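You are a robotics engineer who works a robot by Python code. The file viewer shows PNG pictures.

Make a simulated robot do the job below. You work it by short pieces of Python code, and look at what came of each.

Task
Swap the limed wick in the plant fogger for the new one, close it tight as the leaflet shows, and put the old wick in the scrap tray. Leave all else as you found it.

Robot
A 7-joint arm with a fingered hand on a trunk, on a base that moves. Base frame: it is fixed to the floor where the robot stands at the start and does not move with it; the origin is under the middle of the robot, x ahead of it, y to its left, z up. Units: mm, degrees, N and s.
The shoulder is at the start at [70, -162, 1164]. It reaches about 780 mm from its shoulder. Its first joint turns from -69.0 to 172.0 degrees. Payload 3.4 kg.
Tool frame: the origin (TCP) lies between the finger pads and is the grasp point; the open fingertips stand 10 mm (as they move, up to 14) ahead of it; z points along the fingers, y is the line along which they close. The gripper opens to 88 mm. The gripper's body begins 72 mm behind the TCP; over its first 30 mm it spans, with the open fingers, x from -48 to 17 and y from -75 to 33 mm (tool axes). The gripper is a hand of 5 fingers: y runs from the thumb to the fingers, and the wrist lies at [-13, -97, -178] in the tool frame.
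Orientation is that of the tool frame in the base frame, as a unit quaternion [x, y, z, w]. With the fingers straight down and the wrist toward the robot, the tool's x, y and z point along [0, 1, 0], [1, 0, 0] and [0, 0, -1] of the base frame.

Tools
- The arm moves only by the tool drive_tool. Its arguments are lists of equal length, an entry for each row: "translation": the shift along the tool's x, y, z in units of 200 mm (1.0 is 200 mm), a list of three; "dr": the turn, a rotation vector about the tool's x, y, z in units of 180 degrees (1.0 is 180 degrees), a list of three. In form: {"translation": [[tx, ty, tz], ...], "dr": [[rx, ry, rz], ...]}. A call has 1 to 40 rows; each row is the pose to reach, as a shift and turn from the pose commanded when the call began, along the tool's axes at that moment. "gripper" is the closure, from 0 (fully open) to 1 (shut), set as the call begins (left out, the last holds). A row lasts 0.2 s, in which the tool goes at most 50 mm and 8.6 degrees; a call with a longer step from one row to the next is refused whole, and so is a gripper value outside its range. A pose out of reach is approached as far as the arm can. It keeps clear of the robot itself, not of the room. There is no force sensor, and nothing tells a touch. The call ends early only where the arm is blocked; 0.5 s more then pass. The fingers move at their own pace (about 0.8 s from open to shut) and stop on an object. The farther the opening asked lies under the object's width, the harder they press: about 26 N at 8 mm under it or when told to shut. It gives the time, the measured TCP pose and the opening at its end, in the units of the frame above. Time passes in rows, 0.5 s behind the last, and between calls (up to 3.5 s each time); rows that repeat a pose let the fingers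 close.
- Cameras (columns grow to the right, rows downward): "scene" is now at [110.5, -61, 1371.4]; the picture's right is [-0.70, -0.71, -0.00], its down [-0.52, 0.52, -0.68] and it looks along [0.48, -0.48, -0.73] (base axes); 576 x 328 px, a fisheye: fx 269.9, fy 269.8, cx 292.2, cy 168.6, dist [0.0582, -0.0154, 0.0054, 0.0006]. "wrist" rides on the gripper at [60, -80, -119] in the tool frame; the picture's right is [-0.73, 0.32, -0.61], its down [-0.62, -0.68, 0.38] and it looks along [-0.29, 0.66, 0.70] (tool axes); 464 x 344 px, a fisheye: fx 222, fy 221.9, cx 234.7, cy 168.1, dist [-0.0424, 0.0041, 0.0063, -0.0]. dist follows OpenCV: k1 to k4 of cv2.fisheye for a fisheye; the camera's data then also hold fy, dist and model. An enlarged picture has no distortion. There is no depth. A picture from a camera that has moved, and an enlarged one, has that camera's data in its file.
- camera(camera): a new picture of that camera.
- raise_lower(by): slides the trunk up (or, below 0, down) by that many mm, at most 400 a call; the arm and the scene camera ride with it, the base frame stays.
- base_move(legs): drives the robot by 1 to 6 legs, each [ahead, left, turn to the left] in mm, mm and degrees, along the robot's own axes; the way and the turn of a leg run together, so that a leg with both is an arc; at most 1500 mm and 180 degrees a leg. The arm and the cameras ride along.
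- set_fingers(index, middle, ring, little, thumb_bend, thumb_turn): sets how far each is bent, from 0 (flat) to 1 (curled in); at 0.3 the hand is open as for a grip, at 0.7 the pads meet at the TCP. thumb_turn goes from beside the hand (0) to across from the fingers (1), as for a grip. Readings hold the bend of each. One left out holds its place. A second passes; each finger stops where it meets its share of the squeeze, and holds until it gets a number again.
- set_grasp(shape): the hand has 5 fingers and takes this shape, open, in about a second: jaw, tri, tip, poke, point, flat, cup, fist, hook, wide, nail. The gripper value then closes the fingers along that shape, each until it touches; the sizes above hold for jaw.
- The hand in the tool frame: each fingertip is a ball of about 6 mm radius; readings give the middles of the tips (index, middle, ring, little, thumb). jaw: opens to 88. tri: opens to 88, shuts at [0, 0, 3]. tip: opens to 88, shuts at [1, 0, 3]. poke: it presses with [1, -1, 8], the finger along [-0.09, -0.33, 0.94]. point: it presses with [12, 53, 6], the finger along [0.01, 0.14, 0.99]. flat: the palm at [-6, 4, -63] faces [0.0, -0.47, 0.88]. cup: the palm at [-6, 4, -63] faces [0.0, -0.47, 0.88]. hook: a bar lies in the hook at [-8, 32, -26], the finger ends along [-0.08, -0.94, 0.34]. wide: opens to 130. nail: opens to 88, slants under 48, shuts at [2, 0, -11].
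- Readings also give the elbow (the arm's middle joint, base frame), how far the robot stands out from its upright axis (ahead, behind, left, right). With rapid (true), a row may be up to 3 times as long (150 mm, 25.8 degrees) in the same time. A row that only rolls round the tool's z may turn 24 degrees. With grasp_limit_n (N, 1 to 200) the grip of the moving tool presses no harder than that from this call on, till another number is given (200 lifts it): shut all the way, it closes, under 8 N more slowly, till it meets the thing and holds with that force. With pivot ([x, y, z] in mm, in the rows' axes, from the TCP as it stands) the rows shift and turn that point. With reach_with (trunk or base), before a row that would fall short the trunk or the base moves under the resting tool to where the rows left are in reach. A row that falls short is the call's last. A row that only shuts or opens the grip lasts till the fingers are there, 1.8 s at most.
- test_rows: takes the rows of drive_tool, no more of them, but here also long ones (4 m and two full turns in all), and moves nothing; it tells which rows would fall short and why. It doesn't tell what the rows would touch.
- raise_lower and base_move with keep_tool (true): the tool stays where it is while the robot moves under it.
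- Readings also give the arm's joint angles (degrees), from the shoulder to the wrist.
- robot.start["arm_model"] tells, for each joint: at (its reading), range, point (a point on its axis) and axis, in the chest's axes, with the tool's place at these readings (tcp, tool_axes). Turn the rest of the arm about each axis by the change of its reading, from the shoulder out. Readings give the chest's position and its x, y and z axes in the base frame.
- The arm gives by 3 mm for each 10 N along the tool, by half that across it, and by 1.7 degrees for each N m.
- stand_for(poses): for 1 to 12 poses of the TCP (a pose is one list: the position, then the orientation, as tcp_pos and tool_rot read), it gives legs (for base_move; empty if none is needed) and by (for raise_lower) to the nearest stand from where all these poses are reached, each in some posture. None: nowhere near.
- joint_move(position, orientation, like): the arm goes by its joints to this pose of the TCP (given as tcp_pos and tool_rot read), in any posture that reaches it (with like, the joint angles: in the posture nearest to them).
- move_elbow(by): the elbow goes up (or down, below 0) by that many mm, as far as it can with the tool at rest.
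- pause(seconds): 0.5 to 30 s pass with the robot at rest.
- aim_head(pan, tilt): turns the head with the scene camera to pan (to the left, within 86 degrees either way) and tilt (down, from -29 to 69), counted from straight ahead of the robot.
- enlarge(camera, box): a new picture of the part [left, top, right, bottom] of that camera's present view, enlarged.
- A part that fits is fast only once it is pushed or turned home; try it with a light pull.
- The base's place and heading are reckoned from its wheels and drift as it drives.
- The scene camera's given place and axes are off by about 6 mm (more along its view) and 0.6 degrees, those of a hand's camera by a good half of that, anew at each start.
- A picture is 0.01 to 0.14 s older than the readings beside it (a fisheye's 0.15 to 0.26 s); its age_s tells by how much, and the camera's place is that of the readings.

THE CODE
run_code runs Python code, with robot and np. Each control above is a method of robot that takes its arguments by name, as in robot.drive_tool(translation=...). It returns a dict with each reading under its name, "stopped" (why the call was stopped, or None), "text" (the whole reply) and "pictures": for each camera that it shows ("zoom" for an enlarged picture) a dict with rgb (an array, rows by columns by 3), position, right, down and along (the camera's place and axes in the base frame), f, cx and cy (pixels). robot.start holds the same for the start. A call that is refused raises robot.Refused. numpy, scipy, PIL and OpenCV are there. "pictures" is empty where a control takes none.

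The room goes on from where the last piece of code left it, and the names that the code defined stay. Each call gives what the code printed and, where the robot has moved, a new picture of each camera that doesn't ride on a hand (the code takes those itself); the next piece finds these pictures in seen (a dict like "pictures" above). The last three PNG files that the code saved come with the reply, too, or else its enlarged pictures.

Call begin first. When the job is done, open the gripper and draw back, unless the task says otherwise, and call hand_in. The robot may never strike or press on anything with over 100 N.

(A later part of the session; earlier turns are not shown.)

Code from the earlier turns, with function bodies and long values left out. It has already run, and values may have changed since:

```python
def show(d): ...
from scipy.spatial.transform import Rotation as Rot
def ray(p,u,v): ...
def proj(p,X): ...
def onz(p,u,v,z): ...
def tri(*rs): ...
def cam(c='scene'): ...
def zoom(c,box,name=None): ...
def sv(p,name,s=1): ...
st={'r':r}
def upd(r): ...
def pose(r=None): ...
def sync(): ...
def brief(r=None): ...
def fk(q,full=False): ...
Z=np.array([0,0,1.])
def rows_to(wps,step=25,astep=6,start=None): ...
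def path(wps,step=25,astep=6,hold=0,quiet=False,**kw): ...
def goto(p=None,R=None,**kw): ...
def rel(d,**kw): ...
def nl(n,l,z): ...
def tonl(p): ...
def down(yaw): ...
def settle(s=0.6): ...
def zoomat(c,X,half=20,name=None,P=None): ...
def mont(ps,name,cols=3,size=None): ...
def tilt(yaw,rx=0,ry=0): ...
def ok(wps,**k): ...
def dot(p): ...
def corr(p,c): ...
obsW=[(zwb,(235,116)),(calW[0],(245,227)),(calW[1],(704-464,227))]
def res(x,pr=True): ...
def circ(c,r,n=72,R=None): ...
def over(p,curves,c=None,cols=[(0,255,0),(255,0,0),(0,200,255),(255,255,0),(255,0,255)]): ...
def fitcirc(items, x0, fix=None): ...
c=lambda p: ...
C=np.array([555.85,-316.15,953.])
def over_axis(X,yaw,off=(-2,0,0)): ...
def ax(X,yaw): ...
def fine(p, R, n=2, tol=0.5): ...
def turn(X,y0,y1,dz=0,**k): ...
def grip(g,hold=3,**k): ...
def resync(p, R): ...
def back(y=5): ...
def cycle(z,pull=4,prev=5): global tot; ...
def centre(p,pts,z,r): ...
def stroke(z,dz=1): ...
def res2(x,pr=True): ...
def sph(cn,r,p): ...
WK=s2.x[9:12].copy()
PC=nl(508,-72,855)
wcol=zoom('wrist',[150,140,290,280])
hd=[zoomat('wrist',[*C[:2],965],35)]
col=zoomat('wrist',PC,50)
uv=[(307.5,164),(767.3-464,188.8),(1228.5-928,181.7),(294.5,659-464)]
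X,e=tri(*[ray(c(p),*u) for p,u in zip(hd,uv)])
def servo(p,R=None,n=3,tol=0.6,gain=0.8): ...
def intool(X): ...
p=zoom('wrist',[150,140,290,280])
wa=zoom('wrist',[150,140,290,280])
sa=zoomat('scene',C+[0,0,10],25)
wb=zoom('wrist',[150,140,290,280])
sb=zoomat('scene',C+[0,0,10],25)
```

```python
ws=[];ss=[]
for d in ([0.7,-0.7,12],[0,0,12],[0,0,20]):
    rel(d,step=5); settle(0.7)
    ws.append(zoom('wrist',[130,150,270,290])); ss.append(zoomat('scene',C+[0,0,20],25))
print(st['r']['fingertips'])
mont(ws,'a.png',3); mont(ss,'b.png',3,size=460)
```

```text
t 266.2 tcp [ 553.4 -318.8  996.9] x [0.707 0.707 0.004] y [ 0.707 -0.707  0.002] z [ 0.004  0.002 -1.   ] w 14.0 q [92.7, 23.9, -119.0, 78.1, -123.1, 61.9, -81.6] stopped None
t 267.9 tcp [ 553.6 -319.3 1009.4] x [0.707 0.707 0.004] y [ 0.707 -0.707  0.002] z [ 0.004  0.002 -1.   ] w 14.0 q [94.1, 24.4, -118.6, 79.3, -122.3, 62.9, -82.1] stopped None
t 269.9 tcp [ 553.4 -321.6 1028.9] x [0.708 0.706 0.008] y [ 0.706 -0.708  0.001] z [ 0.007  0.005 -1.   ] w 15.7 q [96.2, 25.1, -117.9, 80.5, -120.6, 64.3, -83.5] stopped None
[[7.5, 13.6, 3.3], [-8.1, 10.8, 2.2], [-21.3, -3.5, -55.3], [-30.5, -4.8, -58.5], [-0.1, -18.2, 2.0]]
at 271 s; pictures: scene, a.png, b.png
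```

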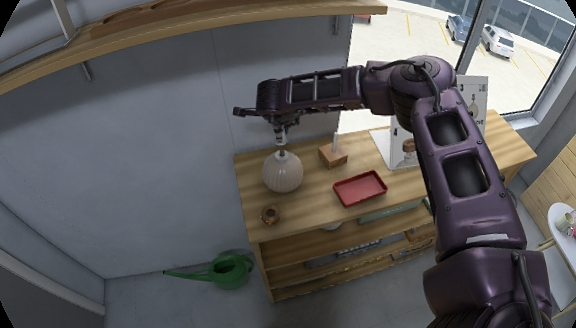

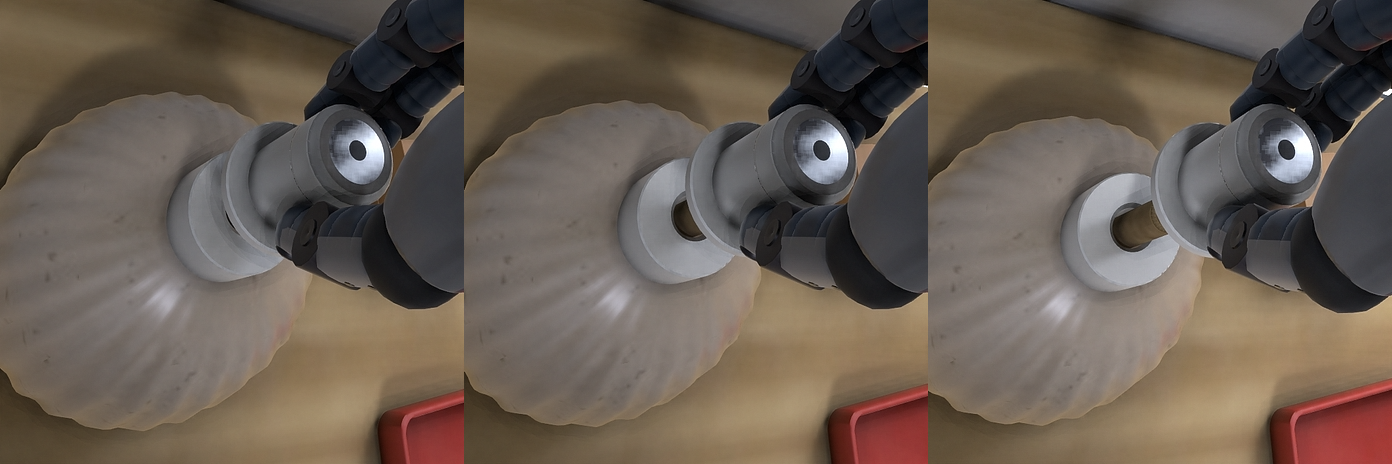

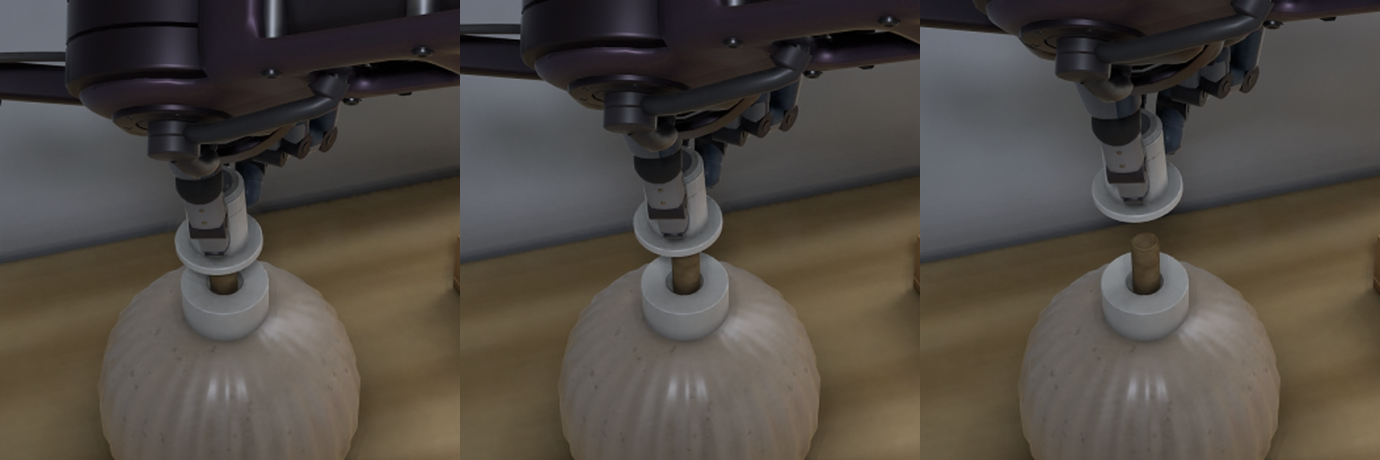

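```python
PH=nl(508,-182,865)
path([(PH+[0,0,164],down(-75))],step=20,quiet=True)
path([(PH+[0,0,18],down(-75))],step=20,quiet=True); servo(PH+[0,0,18],down(-75),n=1)
ws=[zoom('wrist',[130,150,270,290])]
for dz in (-14,-4,-2):
    rel([0,0,dz],step=4,quiet=True); settle(0.6); brief(); ws.append(zoom('wrist',[130,150,270,290]))
mont(ws,'a.png',2); zoomat('scene',PH,25,'b.png');
```

```text
t 276.2 tcp [ 427.8 -328.5  881.3] x [0.966 0.258 0.006] y [ 0.258 -0.966  0.003] z [ 0.006 -0.001 -1.   ] w 14.7 q [87.8, 21.3, -138.3, 90.7, -124.3, 69.3, -32.8] stopped None
t 278.0 tcp [ 427.8 -329.9  866.7] x [0.966 0.258 0.006] y [ 0.258 -0.966  0.003] z [ 0.006 -0.001 -1.   ] w 14.7 q [85.5, 20.4, -138.4, 88.0, -125.1, 68.3, -32.6] stopped None
t 279.3 tcp [ 428.  -328.8  862.5] x [0.966 0.258 0.006] y [ 0.258 -0.966  0.003] z [ 0.006 -0.001 -1.   ] w 14.7 q [84.4, 21.0, -137.0, 87.5, -126.0, 69.0, -33.4] stopped None
t 280.4 tcp [ 428.6 -329.6  861.7] x [0.966 0.258 0.006] y [ 0.258 -0.966  0.003] z [ 0.006 -0.001 -1.   ] w 14.7 q [84.2, 20.9, -137.0, 87.1, -126.1, 68.9, -33.4] stopped None
at 280 s; pictures: scene, a.png, b.png
```

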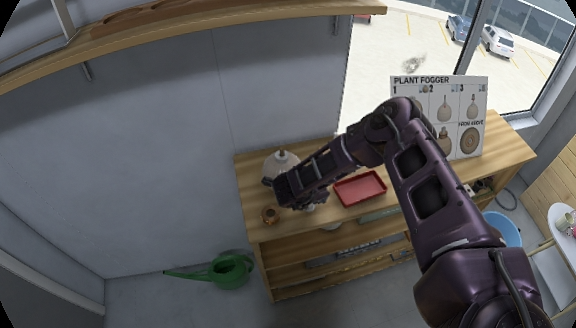

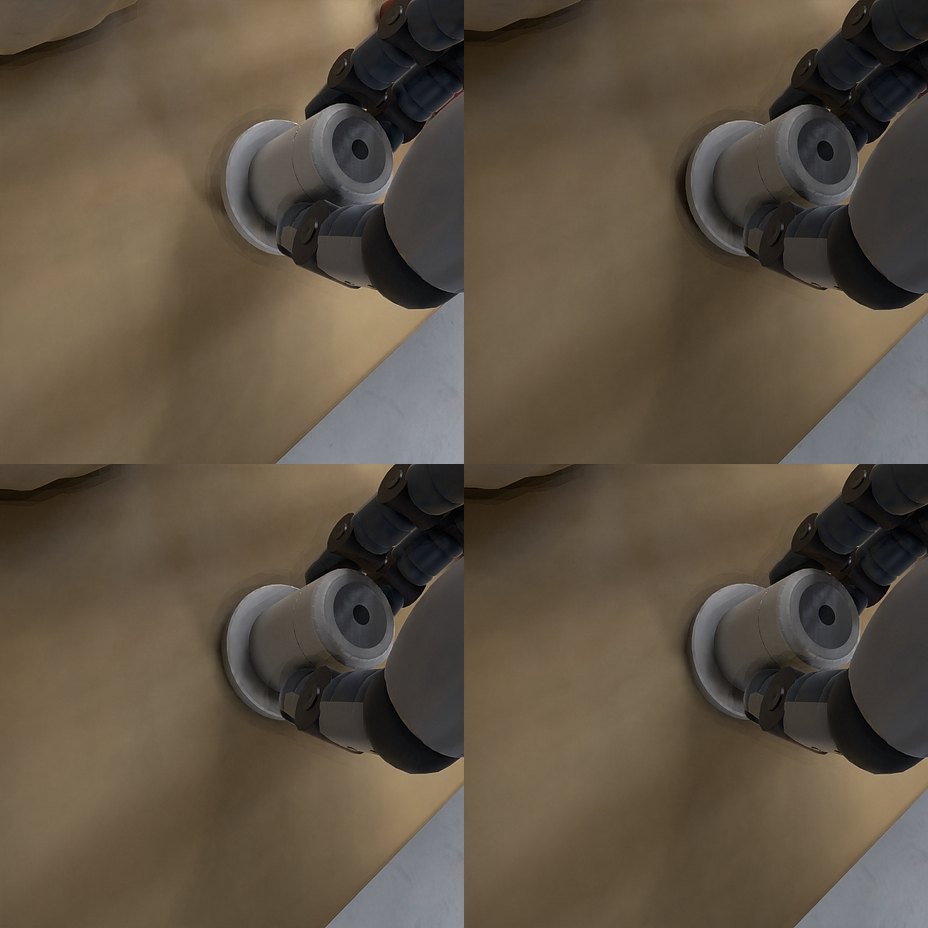

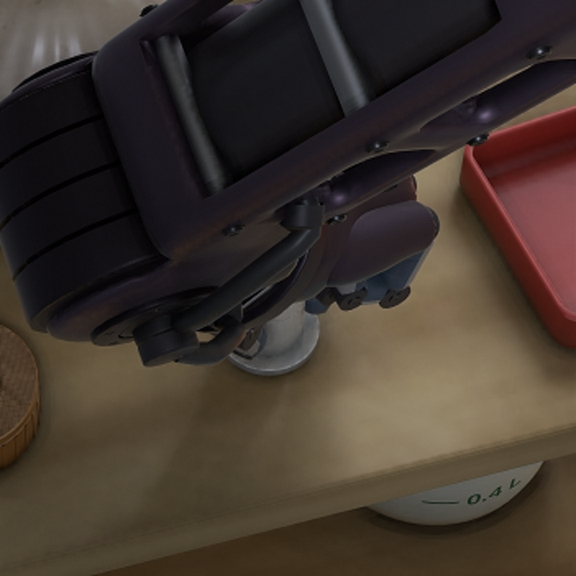

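```python
grip(0.5); settle(0.6); PHpose=pose(); brief(); whead=zoom('wrist',[130,150,270,290])
rel([0,0,60],step=12,quiet=True); settle(0.7); hd2=zoomat('wrist',PH,40)
ow=[zoomat('wrist',[*C[:2],960],30)]
rel([0,0,105],step=25,quiet=True)
for R,off in [(down(-85),(15,10,45)),(down(-45),(15,10,45)),(down(-5),(15,15,45))]:
    p=np.r_[C[:2],978]-R.apply(off); goto(p,R,quiet=True); settle(0.8); ow.append(zoomat('wrist',[*C[:2],962],30))
mont(ow+[whead,hd2],'a.png',3)
```

```text
t 282.8 tcp [ 428.  -328.3  861.1] x [0.966 0.258 0.006] y [ 0.258 -0.966  0.003] z [ 0.006 -0.001 -1.   ] w 44.4 q [84.1, 20.8, -137.0, 87.0, -126.1, 68.8, -33.4] stopped None
at 294 s; pictures: scene, a.png
```

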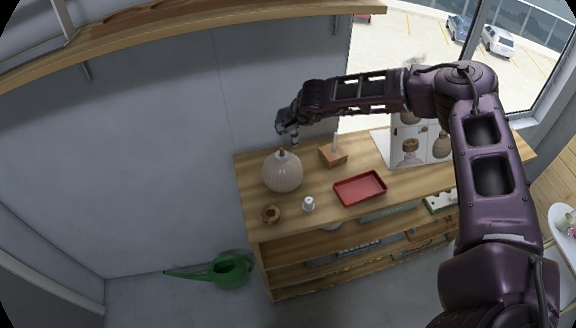

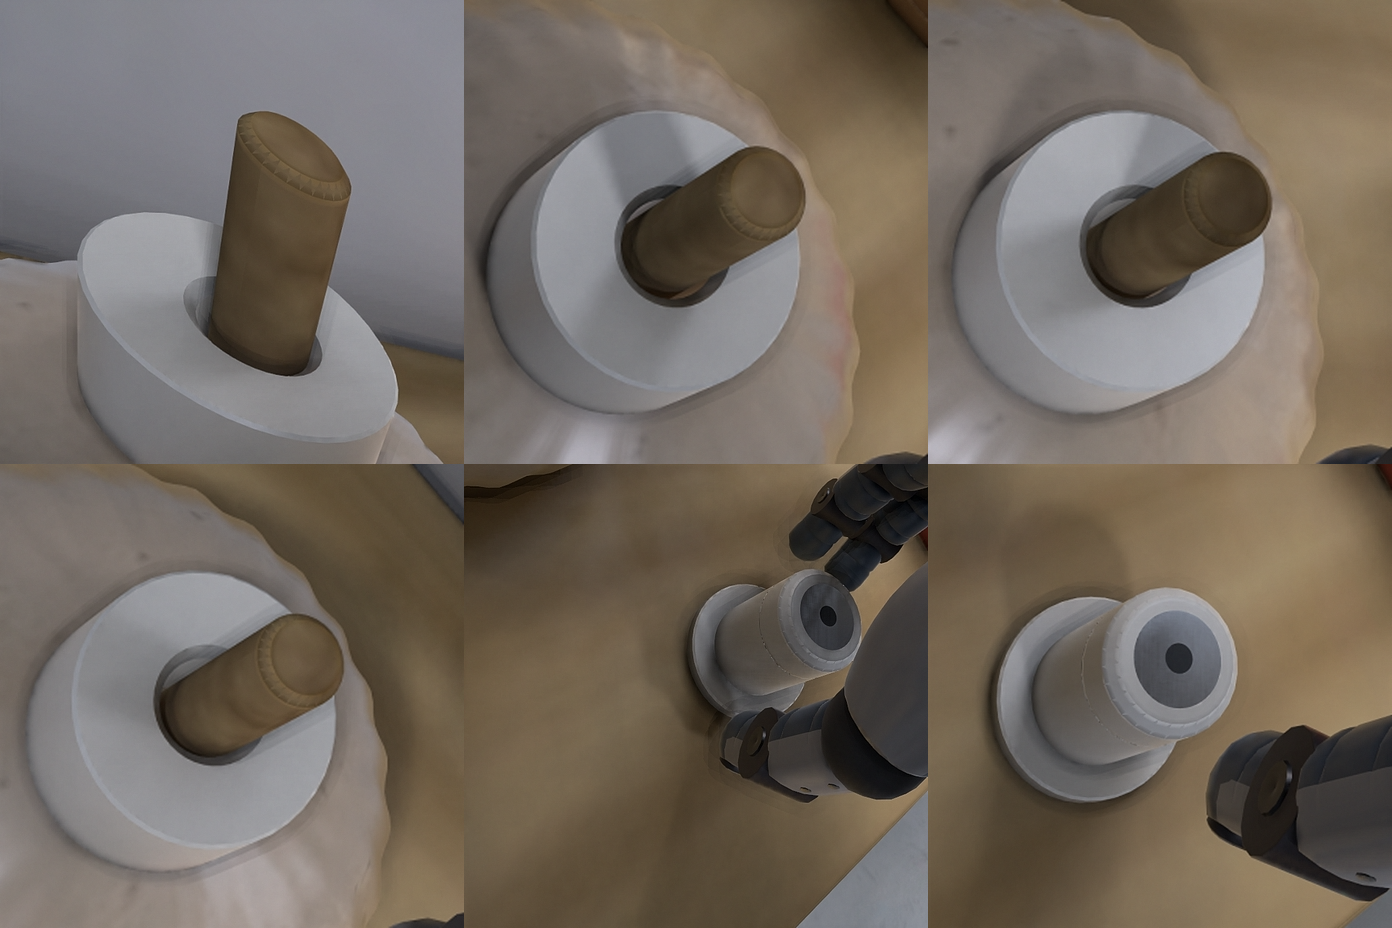

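```python
uv=[(297,150),(768-464,190),(1235-928,196),(305,658-464)]
OW,e=tri(*[ray(c(p),*u) for p,u in zip(ow,uv)]); print('old wick top',OW,e)
hole=[(c(ow[0]),[(182,293),(198,276),(205,337),(250,368),(290,376),(322,355)]),(c(ow[1]),[(615-464,240),(635-464,197),(665-464,185),(635-464,290),(675-464,306),(715-464,292)]),(c(ow[2]),[(1079-928,243),(1098-928,199),(1132-928,185),(1100-928,291),(1140-928,307),(1180-928,293)]),(c(ow[3]),[(154,700-464),(172,657-464),(200,645-464),(175,750-464),(212,766-464),(250,752-464)])]
print('hole',fitcirc(hole,[*OW[:2],951,8]))
rim=[(c(ow[0]),[(82,255),(140,213),(160,365),(320,437),(398,395),(365,318)]),(c(ow[1]),[(537-464,235),(660-464,111),(800-464,260),(675-464,387),(575-464,340)]),(c(ow[2]),[(1001-928,240),(1120-928,112),(1264-928,265),(1145-928,387),(1040-928,343)]),(c(ow[3]),[(79,700-464),(195,573-464),(335,720-464),(215,846-464),(118,803-464)])]
NK,e=fitcirc(rim,[*OW[:2],951,18]); print('rim',NK,e)
for it in rim: print(fitcirc([it],NK,fix={2:NK[2]})[0])
```

```text
old wick top [ 552.852 -319.209  976.979] [0.8, 0.6, 0.1, 1.0]
hole (array([ 553.135, -318.19 ,  951.957,    8.235]), array([ 0.35,  0.21,  0.5 ,  0.75,  0.2 , -0.17, -0.41, -0.44, -0.33,
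        0.02,  0.18,  0.57,  0.03,  0.08,  0.15, -0.04, -0.14,  0.18,
       -1.22, -0.24,  0.42, -1.01, -0.26,  0.62]))
rim [ 553.264 -318.515  952.081   18.531] [ 0.31 -0.51 -0.2   0.45 -0.05 -0.39 -0.38 -0.54  0.43  0.62  0.15  0.27
 -0.01 -0.15  0.05  0.35 -1.08  0.49  1.08 -0.16 -0.72]
[ 552.958 -318.289  952.081   18.425]
[ 552.621 -318.297  952.081   18.56 ]
[ 553.24  -318.262  952.081   18.578]
[ 554.052 -319.274  952.081   18.669]
at 294 s; pictures: none, as the robot has not moved
```

```python
goto(nl(520,-330,1040),down(-50)); settle(0.8)
Wt=cam('wrist'); sv(Wt,'a.png',2)
nw=[zoomat('wrist',WK-[0,0,40],45)]
goto(nl(540,-380,1010),down(-25)); settle(0.8)
Wt2=cam('wrist'); sv(Wt2,'b.png',2)
nw.append(zoomat('wrist',WK-[0,0,40],45)); mont(nw,'c.png',2)
```

```text
t 296.3 tcp [ 391.5 -471.1 1039.8] x [0.765 0.645 0.007] y [ 0.645 -0.765  0.005] z [ 0.008  0.001 -1.   ] w 44.4 q [104.9, 63.4, -123.0, 107.7, -130.0, 63.7, -89.1] stopped None
t 298.6 tcp [ 397.7 -525.4 1009.8] x [0.425 0.905 0.002] y [ 0.905 -0.425  0.001] z [ 0.002  0.001 -1.   ] w 44.4 q [102.3, 67.1, -126.6, 91.8, -116.4, 35.2, -130.2] stopped None
at 299 s; pictures: scene, a.png, b.png, c.png
```

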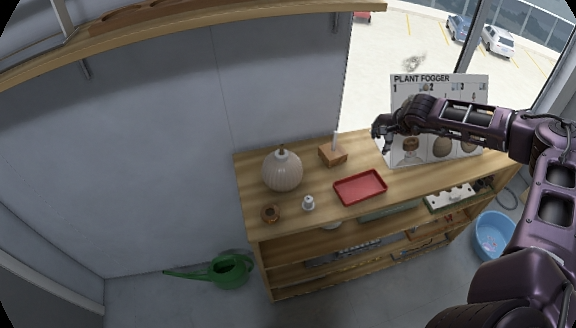

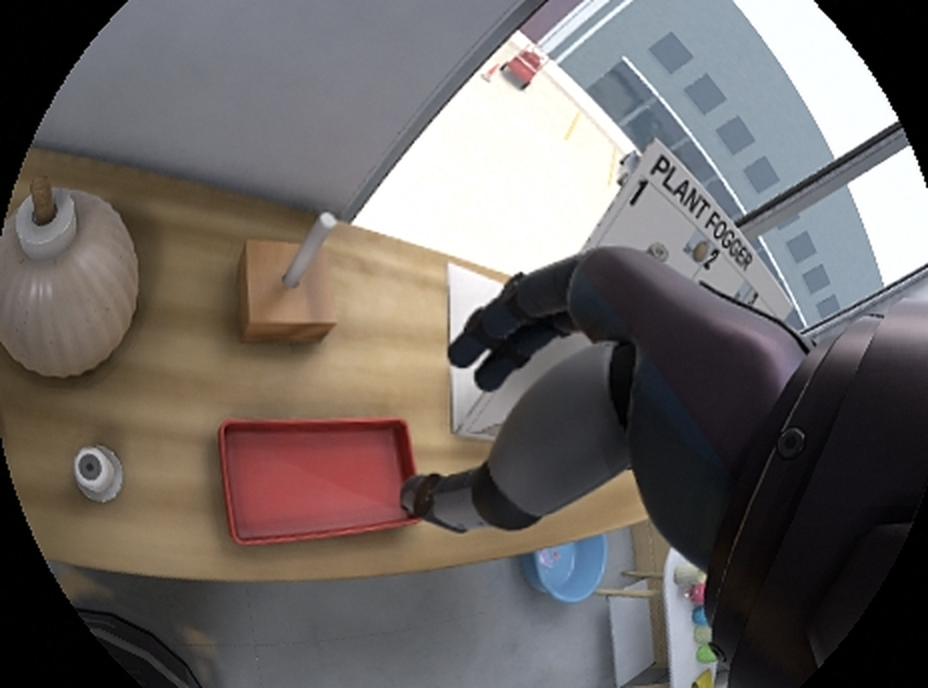

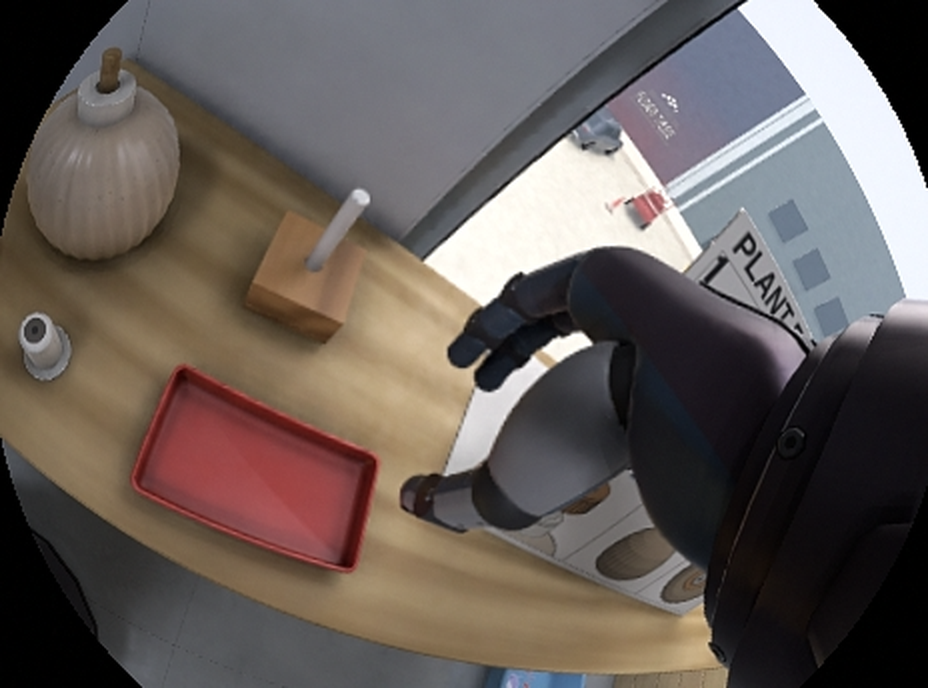

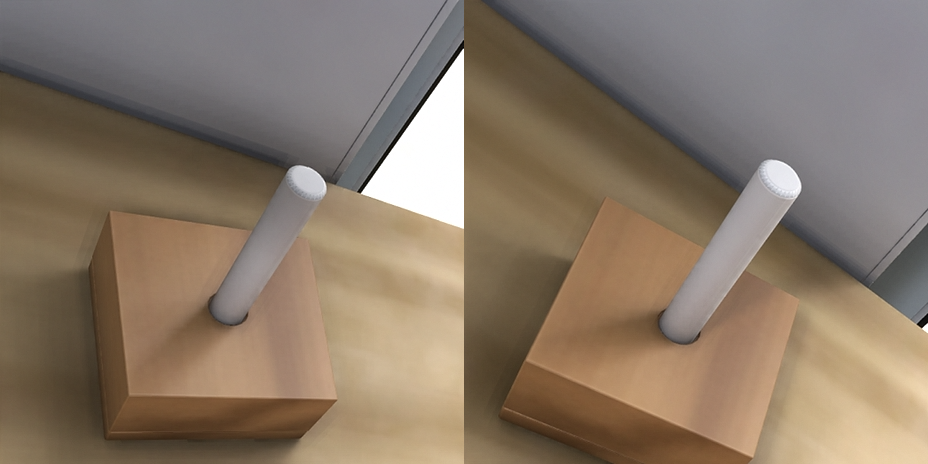

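```python
for n,a,b in [('tray BL',(220,421),(180,365)),('tray BR',(408,419),(380,457)),('tray FL',(233,544),(130,485)),('leaf top',(654,137),(743,208))]:
    X,e=tri(ray(c(Wt),a[0]/2,a[1]/2),ray(c(Wt2),b[0]/2,b[1]/2)); print(n,tonl(X),e)
print('tray FR',tonl(onz(c(Wt2),355/2,573/2,860)),'leaf foot',tonl(onz(c(Wt),453/2,434/2,841)),tonl(onz(c(Wt),448/2,263/2,841)))
obsW2=obsW+[(nw[0],(307,182)),(nw[1],(780-464,178))]
WK,e=tri(*[ray(c(p),*u) for p,u in obsW2]); print('new wick top',WK,e)
grip(0.6)
path([(nl(540,-380,1040),down(-30)),ax([*OW[:2],1030],-45)],quiet=True); servo([*OW[:2],1030],down(-45),n=1)
rel([0,0,-60],step=12,quiet=True); servo([*OW[:2],970],down(-45)); print(st['r']['fingertips'])
p=zoom('wrist',[150,150,270,270],'a.png')
```

```text
tray BL [ 557.125 -267.363  847.91 ] [0.2, 0.2]
tray BR [ 568.598 -412.013  864.994] [0.6, 0.6]
tray FL [ 472.951 -275.67   849.583] [0.4, 0.4]
leaf top [ 716.161 -488.072 1102.673] [0.3, 0.3]
tray FR [ 488.456 -423.24   860.   ] leaf foot [ 565.166 -472.55   841.   ] [ 754.479 -489.356  841.   ]
new wick top [ 536.058 -497.084  953.687] [0.2, 0.1, 0.1, 0.6, 0.4]
t 305.4 tcp [ 553.4 -317.5 1030.6] x [0.705 0.709 0.003] y [ 0.709 -0.705  0.003] z [ 0.004 -0.    -1.   ] w 36.3 q [92.9, 26.5, -111.5, 80.7, -123.7, 68.2, -85.9] stopped None
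t 310.2 tcp [ 553.5 -318.6  968.5] x [0.707 0.707 0.002] y [ 0.707 -0.707  0.005] z [ 0.005 -0.002 -1.   ] w 36.3 q [85.9, 24.2, -113.3, 75.5, -128.8, 63.2, -82.9] stopped None
[[7.5, 23.4, 3.0], [-8.1, 23.8, 2.7], [-20.6, -6.3, -46.6], [-31.0, -7.1, -51.9], [-0.1, -24.5, 0.9]]
at 310 s; pictures: scene, a.png
```

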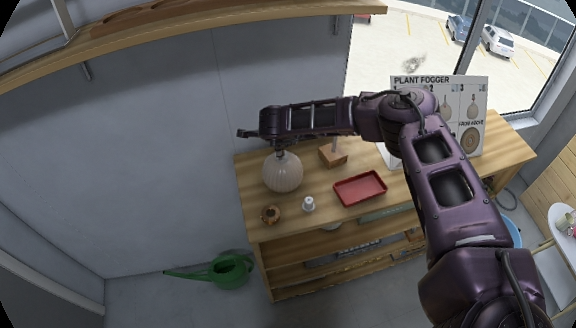

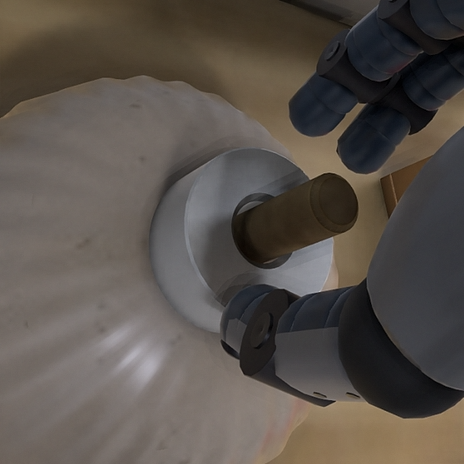

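```python
print(intool(onz(c(p),337,203,977)))
rel([0,0,-1.5],quiet=True)
r=grip(1.0,hold=2,grasp_limit_n=5); settle(1.0); brief(); print(st['r']['fingertips'])
wa=zoom('wrist',[150,150,270,270]); sa=zoomat('scene',C+[0,0,10],20)
rel([0,0,12],step=4); settle(0.8); brief(); print(st['r']['fingertips'])
wb=zoom('wrist',[150,150,270,270]); sb=zoomat('scene',C+[0,0,10],20)
mont([wa,wb],'a.png',2); mont([sa,sb],'b.png',2)
```

```text
[-1.699 -1.013 -8.509]
t 314.1 tcp [ 552.7 -318.4  968.5] x [0.707 0.707 0.005] y [ 0.707 -0.707  0.004] z [ 0.006  0.    -1.   ] w 2.6 q [85.8, 24.2, -113.3, 75.5, -129.0, 63.1, -82.8] stopped None
[[7.8, 4.7, 4.1], [-6.8, 6.8, 3.0], [-20.6, -5.0, -53.2], [-30.9, -6.3, -57.6], [-0.2, -11.0, 3.3]]
t 315.1 tcp [ 554.6 -318.6  979.7] x [0.707 0.707 0.005] y [ 0.707 -0.707  0.004] z [ 0.006  0.    -1.   ] w 3.1 q [87.1, 24.7, -112.9, 76.5, -128.1, 64.0, -83.4] stopped None
t 315.9 tcp [ 554.9 -318.4  980.1] x [0.707 0.707 0.005] y [ 0.707 -0.707  0.004] z [ 0.006  0.    -1.   ] w 3.1 q [87.1, 24.6, -112.9, 76.5, -128.0, 64.0, -83.4] stopped None
[[7.7, 6.2, 4.1], [-6.8, 6.8, 3.0], [-20.4, -3.4, -54.8], [-30.6, -5.9, -57.6], [1.6, -11.3, 3.2]]
at 316 s; pictures: scene, a.png, b.png
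```

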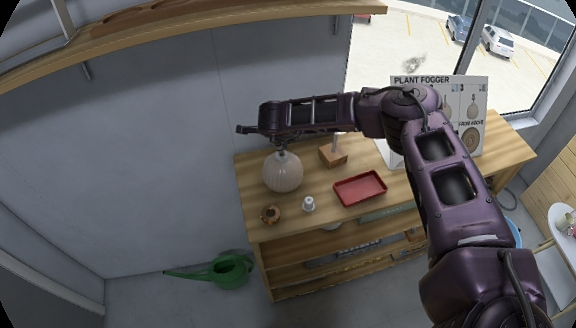

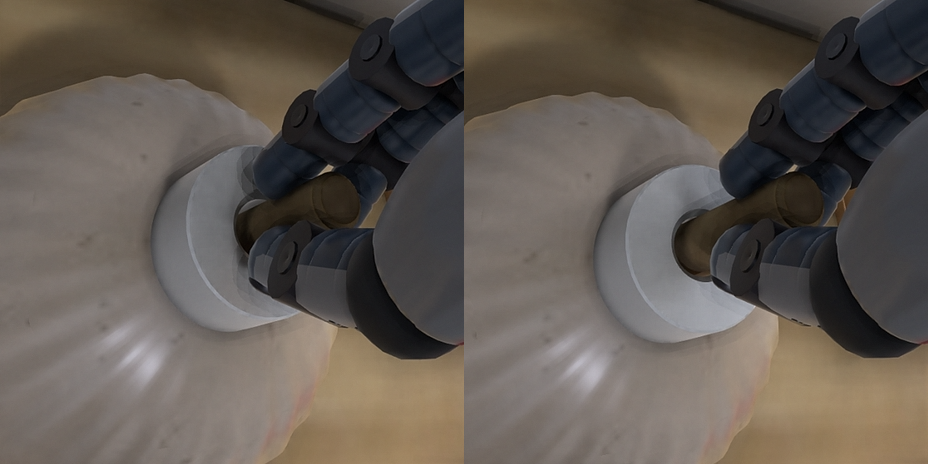

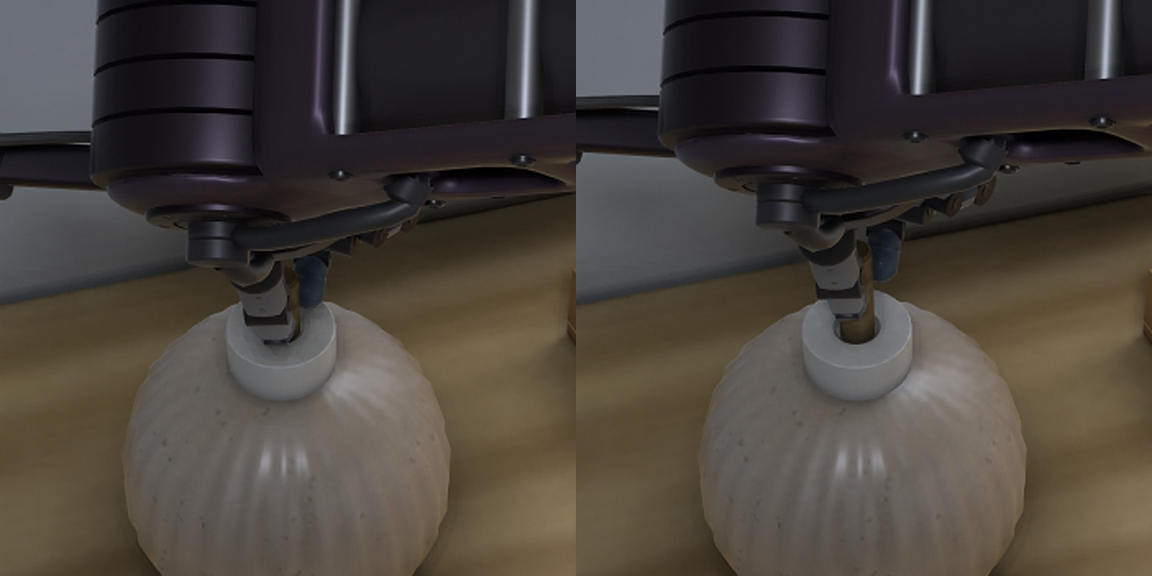

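```python
ws=[];ss=[]
for d in ([-0.7,0,35],[0,0,35],[0,0,20]):
    rel(d,step=8); settle(0.7)
    ws.append(zoom('wrist',[130,170,270,310])); ss.append(zoomat('scene',C+[0,0,50],30))
print(st['r']['fingertips'])
mont(ws,'a.png',3); mont(ss,'b.png',3,size=460)
```

```text
t 317.4 tcp [ 552.9 -319.  1014.3] x [0.707 0.707 0.004] y [ 0.707 -0.707 -0.   ] z [ 0.003  0.003 -1.   ] w 3.1 q [91.0, 26.2, -111.7, 79.8, -125.3, 67.1, -85.1] stopped None
t 319.6 tcp [ 551.1 -318.5 1050.7] x [0.707 0.707 0.004] y [ 0.707 -0.707  0.002] z [ 0.004  0.002 -1.   ] w 5.4 q [93.6, 27.3, -110.2, 82.0, -123.4, 69.6, -86.6] stopped None
t 321.3 tcp [ 550.5 -318.  1070.9] x [0.707 0.707 0.003] y [ 0.707 -0.707  0.003] z [ 0.004 -0.    -1.   ] w 4.0 q [96.3, 27.4, -111.1, 82.7, -121.1, 70.1, -87.2] stopped None
[[8.0, 6.6, 4.8], [-8.1, 7.2, 3.2], [-20.4, -3.4, -54.8], [-30.6, -5.9, -57.6], [0.8, -10.1, 2.3]]
at 322 s; pictures: scene, a.png, b.png
```

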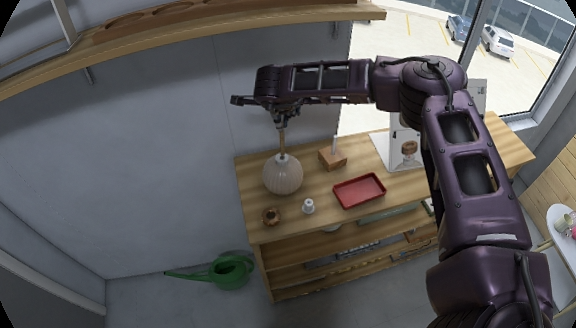

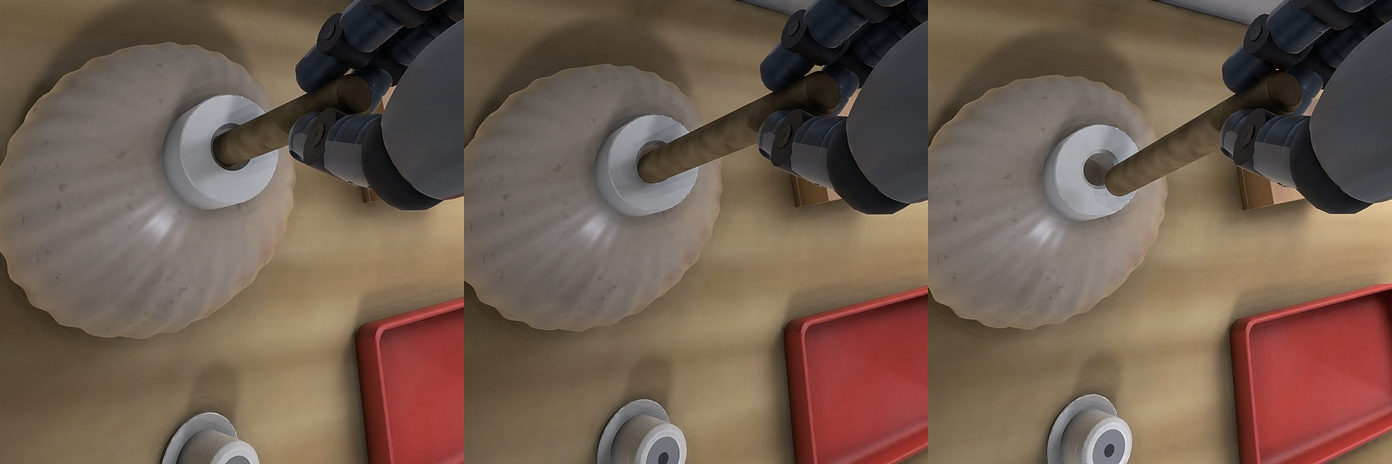

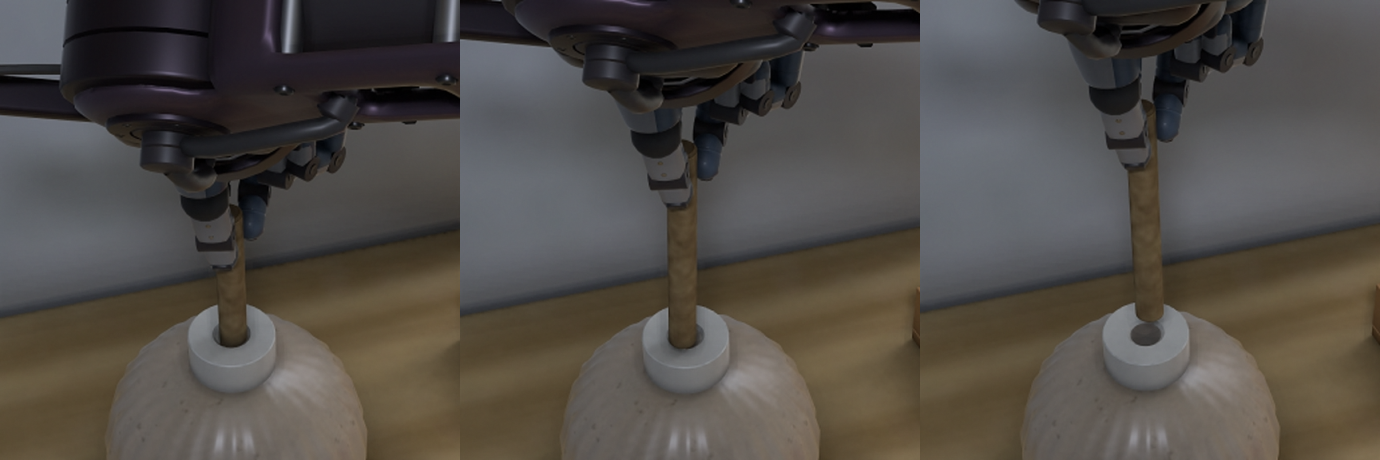

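```python
k=576/460
NKc=NK[:3].copy()
def rel_scene(p,uv_ref,Xref):
    # shift the principal point so that a known point lands where it is seen
    q=dict(p); d=np.array(uv_ref)-proj(p,Xref); q['cx']=p['cx']+d[0]; q['cy']=p['cy']+d[1]; return q
def rel_wrist(p,uv_ref,Xref): return rel_scene(c(p),uv_ref,Xref)
sq=rel_scene(ss[2],((1147.5-920)*k,332.5*k),NKc)
print(proj(c(ws[2]),NKc))
X,e=tri(ray(c(ws[2]),1119-928,181),ray(sq,(1150-920)*k,312*k)); print(X,e,intool(X))
tipT=intool(X)
A=(nl(557,-267,0)+nl(473,-276,0))/2; B=(nl(569,-412,0)+nl(488,-423,0))/2
U=(B-A)/np.linalg.norm(B-A); print(tonl(A),tonl(B),np.linalg.norm(B-A),np.degrees(np.arctan2(-U[0],U[1])))
yawT=np.degrees(np.arctan2(U[1],U[0]))+90; print(yawT)
tip0=A+U*20+Z*850
Lw=tipT[2]-3
def laypose(th,ht):
    R=tilt(yawT,0,ht); cpt=tip0+U*Lw*np.sin(np.radians(th))+Z*Lw*np.cos(np.radians(th))
    return cpt-R.apply([0,0,3]),R
wps=[laypose(25,25),laypose(40,20),laypose(55,12),laypose(70,5),laypose(82,0)]
for p,R in wps: print(tonl(p),tonl(p+R.apply([-48,20,-109])),tonl(p+R.apply([-48,62,-60])))
print(ok([(wps[0][0]+[0,0,110],down(yawT)),(wps[0][0]+[0,0,50],wps[0][1])]+wps))
```

```text
[170.584 167.16 ]
[ 544.672 -315.548  974.935] [0.5, 0.5] [-2.594 -6.392 95.837]
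[ 515.  -271.5    0. ] [ 528.5 -417.5    0. ] 146.62281541424585 167.40945448343618
-12.590545516563822
[ 520.571 -331.745  936.858] [ 548.732 -419.092 1015.36 ] [ 588.647 -394.604  970.951]
[ 522.43  -351.858  923.936] [ 549.931 -432.052 1009.946] [ 590.209 -411.497  963.901]
[ 523.901 -367.761  906.184] [ 550.225 -435.237 1002.822] [ 591.109 -421.226  954.893]
[ 524.898 -378.543  884.741] [ 550.09  -433.776  989.142] [ 591.519 -425.656  940.329]
[ 525.306 -382.958  865.92 ] [ 549.641 -428.913  974.92 ] [ 591.462 -425.046  925.92 ]
would fall short: row 9, 10, 11, 12 (row 9: joint 7 at its end (1 is at the shoulder); short by 14.0 mm and 6.0 degrees; another posture of the arm reaches the last pose; with reach_with the robot looks for a place from which the rows are in reach)
at 322 s; pictures: scene
```

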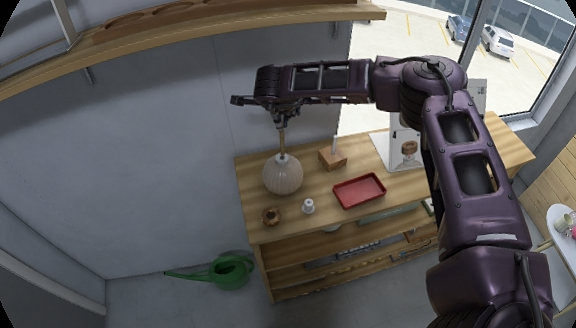

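```python
Lw=95
def layplan(yaw,sgn,hts):
    R0=down(yaw); ux=-sgn*R0.apply([1,0,0]); mid=(A+B)/2
    tip=mid-ux*53+Z*850
    out=[]
    for th,ht in zip((25,40,55,70,82),hts):
        R=tilt(yaw,0,sgn*ht); cpt=tip+ux*Lw*np.sin(np.radians(th))+Z*Lw*np.cos(np.radians(th))
        out.append((cpt-R.apply([0,0,3]),R))
    return out
for yaw in (-15,-22,-30):
  for sgn in (1,-1):
    wps=layplan(yaw,sgn,(25,25,20,12,5))
    pre=[(wps[0][0]+[0,0,120],down(yaw)),(wps[0][0]+[0,0,50],wps[0][1])]
    print(yaw,sgn,ok(pre+wps)[:150])
```

```text
-15 1 would fall short: row 9, 10, 11, 12, 13 (row 9: joint 7 at its end (1 is at the shoulder); short by 13.0 mm and 5.0 degrees; another posture of the ar
-15 -1 every row is in reach
-22 1 would fall short: row 11, 12 (row 11: joint 7 at its end (1 is at the shoulder); short by 18.0 mm and 0.0 degrees; another posture of the arm reaches 
-22 -1 every row is in reach
-30 1 every row is in reach
-30 -1 every row is in reach
at 322 s; pictures: scene
```

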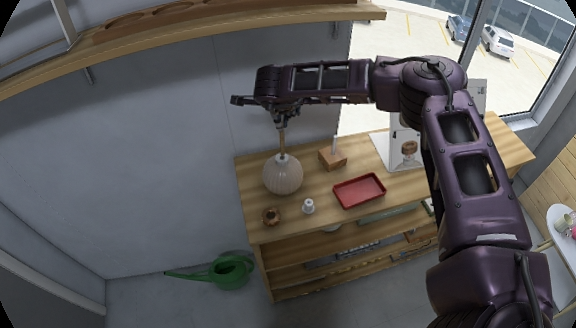

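```python
for hts in [(25,40,55,55,45),(25,40,45,45,40),(25,35,35,35,30)]:
    wps=layplan(-13,-1,hts)
    pre=[(wps[0][0]+[0,0,120],down(-13)),(wps[0][0]+[0,0,50],wps[0][1])]
    print(hts,ok(pre+wps)[:200])
    for p,R in wps[2:]: print('  tcp',tonl(p),'cam',tonl(p+R.apply([60,-80,-119])),'palm',tonl(p+R.apply([20,33,-109])),'knuck',tonl(p+R.apply([20,55,-55])),'wrist',tonl(p+R.apply([-13,-97,-178])))
```

```text
(25, 40, 55, 55, 45) every row is in reach
  tcp [ 519.433 -317.322  906.21 ] cam [ 428.517 -192.701  925.317] palm [ 543.753 -214.123  952.347] knuck [ 569.432 -256.329  921.374] wrist [ 411.03  -187.71  1018.956]
  tcp [ 518.46  -305.912  884.213] cam [ 427.544 -181.291  903.319] palm [ 542.781 -202.713  930.349] knuck [ 568.459 -244.919  899.376] wrist [ 410.057 -176.3    996.958]
  tcp [ 518.08  -301.459  865.343] cam [ 427.617 -182.141  907.062] palm [ 543.212 -207.769  928.275] knuck [ 568.376 -243.946  890.092] wrist [ 411.519 -193.449 1000.4  ]
(25, 40, 45, 45, 40) every row is in reach
  tcp [ 519.461 -317.657  906.611] cam [ 428.998 -198.338  948.33 ] palm [ 544.593 -223.966  969.544] knuck [ 569.757 -260.143  931.36 ] wrist [ 412.9   -209.646 1041.668]
  tcp [ 518.488 -306.247  884.613] cam [ 428.025 -186.929  926.333] palm [ 543.62  -212.556  947.546] knuck [ 568.784 -248.733  909.362] wrist [ 411.927 -198.236 1019.671]
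  tcp [ 518.097 -301.652  865.52 ] cam [ 427.983 -186.436  918.112] palm [ 543.723 -213.772  936.163] knuck [ 568.593 -246.488  894.796] wrist [ 412.573 -205.812 1010.232]
(25, 35, 35, 35, 30) every row is in reach
  tcp [ 519.495 -318.056  906.947] cam [ 429.81  -207.872  970.012] palm [ 545.673 -236.635  984.763] knuck [ 570.225 -265.627  940.529] wrist [ 415.077 -235.179 1060.213]
  tcp [ 518.522 -306.646  884.949] cam [ 428.838 -196.462  948.014] palm [ 544.7   -225.225  962.765] knuck [ 569.252 -254.217  918.531] wrist [ 414.104 -223.769 1038.215]
  tcp [ 518.133 -302.078  865.82 ] cam [ 428.953 -197.816  938.877] palm [ 544.912 -227.714  950.216] knuck [ 569.126 -252.747  903.451] wrist [ 414.879 -232.858 1026.472]
at 322 s; pictures: scene
```

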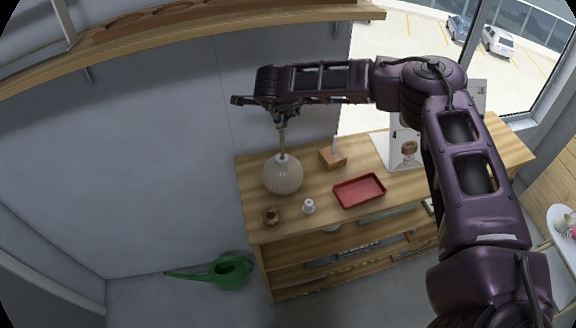

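```python
yaw=-13; R0=down(yaw); ux=R0.apply([1,0,0]); mid=(A+B)/2
R45=tilt(yaw,0,-45)
tipP=mid-ux*50+Z*849
p45=tipP-R45.apply(tipT)
path([(nl(530,-160,1071),down(-40)),(np.r_[p45[:2],1030],down(-20)),(p45+[0,0,70],R45)],step=20,astep=5)
goto(p45+[0,0,15],step=15); settle(0.8); brief(); print(st['r']['fingertips'])
sv(cam('wrist'),'a.png',2); zoomat('scene',mid+Z*870,45,'b.png');
```

```text
t 327.3 tcp [ 399.4 -468.5  983.9] x [ 0.167  0.69  -0.704] y [ 0.973 -0.23   0.005] z [-0.158 -0.686 -0.71 ] w 2.2 q [92.7, 47.6, -130.8, 106.0, -157.5, 76.3, -112.2] stopped None
t 328.6 tcp [ 402.1 -467.8  929.8] x [ 0.167  0.69  -0.704] y [ 0.973 -0.23   0.005] z [-0.158 -0.686 -0.71 ] w 5.2 q [84.4, 43.6, -131.0, 98.0, -161.9, 73.3, -107.0] stopped None
t 329.4 tcp [ 401.6 -466.8  928.3] x [ 0.167  0.69  -0.704] y [ 0.973 -0.23   0.005] z [-0.158 -0.686 -0.71 ] w 5.2 q [84.3, 43.5, -131.0, 97.9, -161.9, 73.2, -106.9] stopped None
[[8.1, 4.9, 2.5], [-6.8, 7.7, 3.3], [-20.4, -3.4, -54.8], [-30.6, -5.9, -57.6], [-0.1, -10.6, 1.2]]
at 329 s; pictures: scene, a.png, b.png
```

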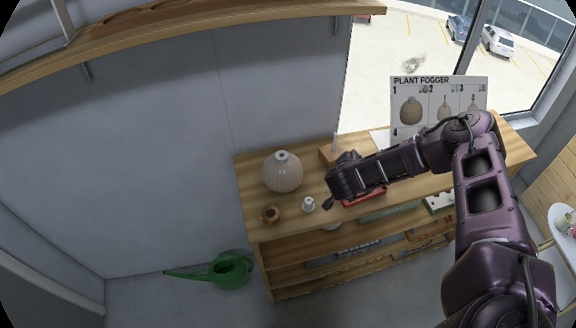

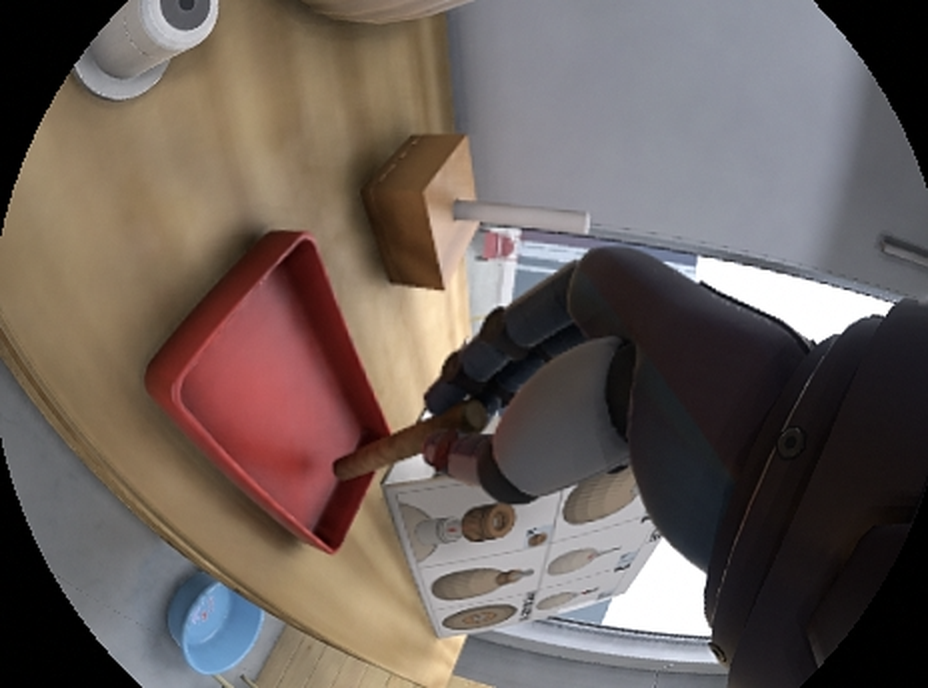

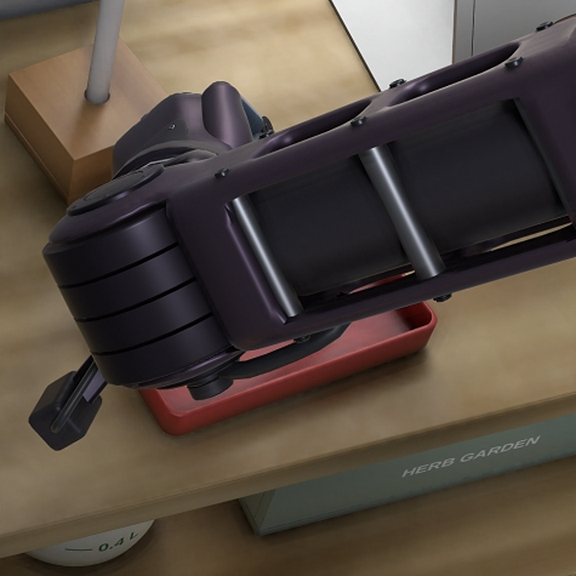

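```python
pa=st['cp']+[0,0,-13]
def arc(th): 
    t0=np.radians(45); t=np.radians(th); return pa+ux*93*(np.sin(t)-np.sin(t0))+Z*93*(np.cos(t)-np.cos(t0))
path([(pa,R45),(arc(52),R45),(arc(59),R45)],step=5); settle(0.7); print(st['r']['fingertips'])
w1=zoom('wrist',[60,100,280,320])
path([(arc(66),R45),(arc(72),R45),(arc(77),R45)],step=5); settle(0.7); print(st['r']['fingertips'])
w2=zoom('wrist',[60,100,280,320]); mont([w1,w2],'a.png',2); sv(cam('wrist'),'b.png',2)
```

```text
t 331.5 tcp [ 404.2 -454.2  898.1] x [ 0.169  0.688 -0.706] y [ 0.973 -0.23   0.009] z [-0.157 -0.688 -0.708] w 5.0 q [79.5, 39.6, -130.6, 93.5, -163.2, 73.3, -103.9] stopped None
[[8.1, 4.9, 2.5], [-8.4, 7.0, 3.1], [-20.4, -3.4, -54.8], [-30.6, -5.9, -57.6], [0.9, -10.1, 1.7]]
t 334.0 tcp [ 407.8 -444.9  870.8] x [ 0.168  0.689 -0.705] y [ 0.973 -0.232  0.005] z [-0.16  -0.687 -0.709] w 5.1 q [75.2, 35.8, -130.2, 88.3, -164.1, 72.6, -101.7] stopped None
[[8.1, 4.9, 2.5], [-8.4, 7.0, 3.1], [-20.4, -3.4, -54.8], [-30.6, -5.9, -57.6], [0.9, -10.1, 1.7]]
at 335 s; pictures: scene, a.png, b.png
```

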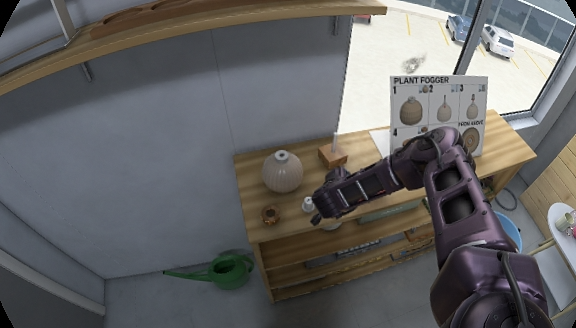

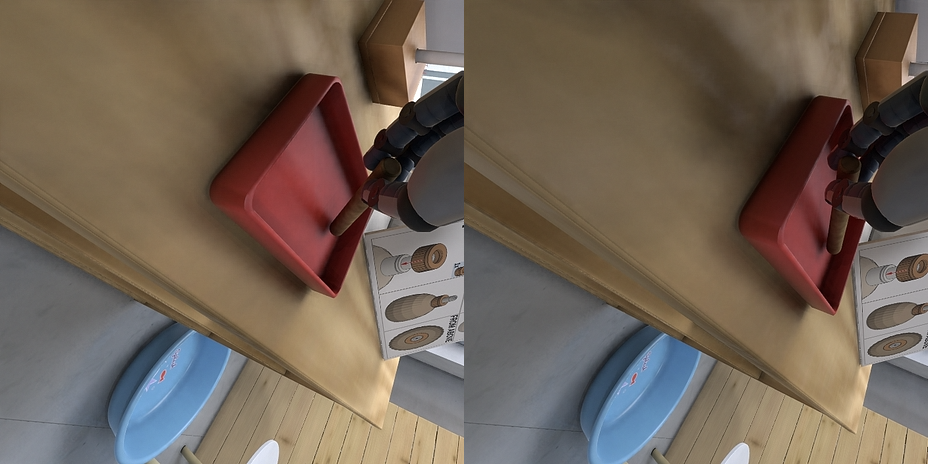

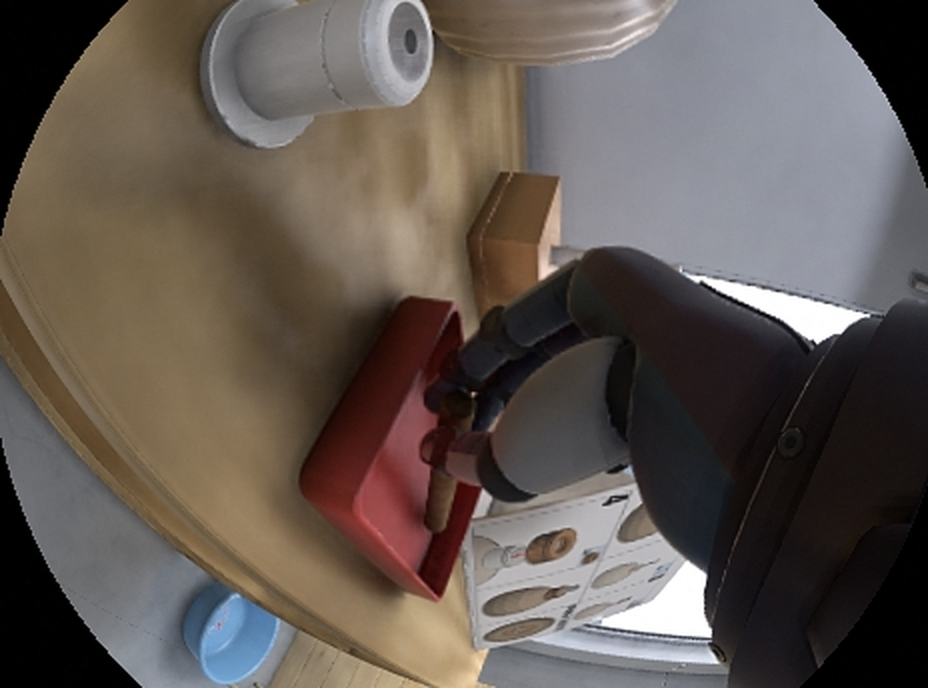

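```python
grip(0.62); settle(0.8); brief()
w1=zoom('wrist',[130,130,270,300])
rel([0,0,110],step=15,quiet=True)
goto(nl(560,-320,1020),down(-45)); settle(0.8)
sv(cam('wrist'),'a.png',2); zoomat('wrist',mid+Z*850,60,'b.png');
```

```text
t 337.3 tcp [ 408.  -444.8  870.7] x [ 0.167  0.69  -0.704] y [ 0.973 -0.23   0.005] z [-0.158 -0.686 -0.71 ] w 33.9 q [75.2, 35.9, -130.2, 88.4, -164.1, 72.5, -101.7] stopped None
t 341.8 tcp [ 435.3 -475.  1019.6] x [0.71  0.704 0.001] y [ 0.704 -0.71   0.009] z [ 0.007 -0.006 -1.   ] w 33.9 q [92.6, 57.8, -112.6, 96.4, -131.1, 59.1, -96.4] stopped None
at 343 s; pictures: scene, a.png, b.png
```

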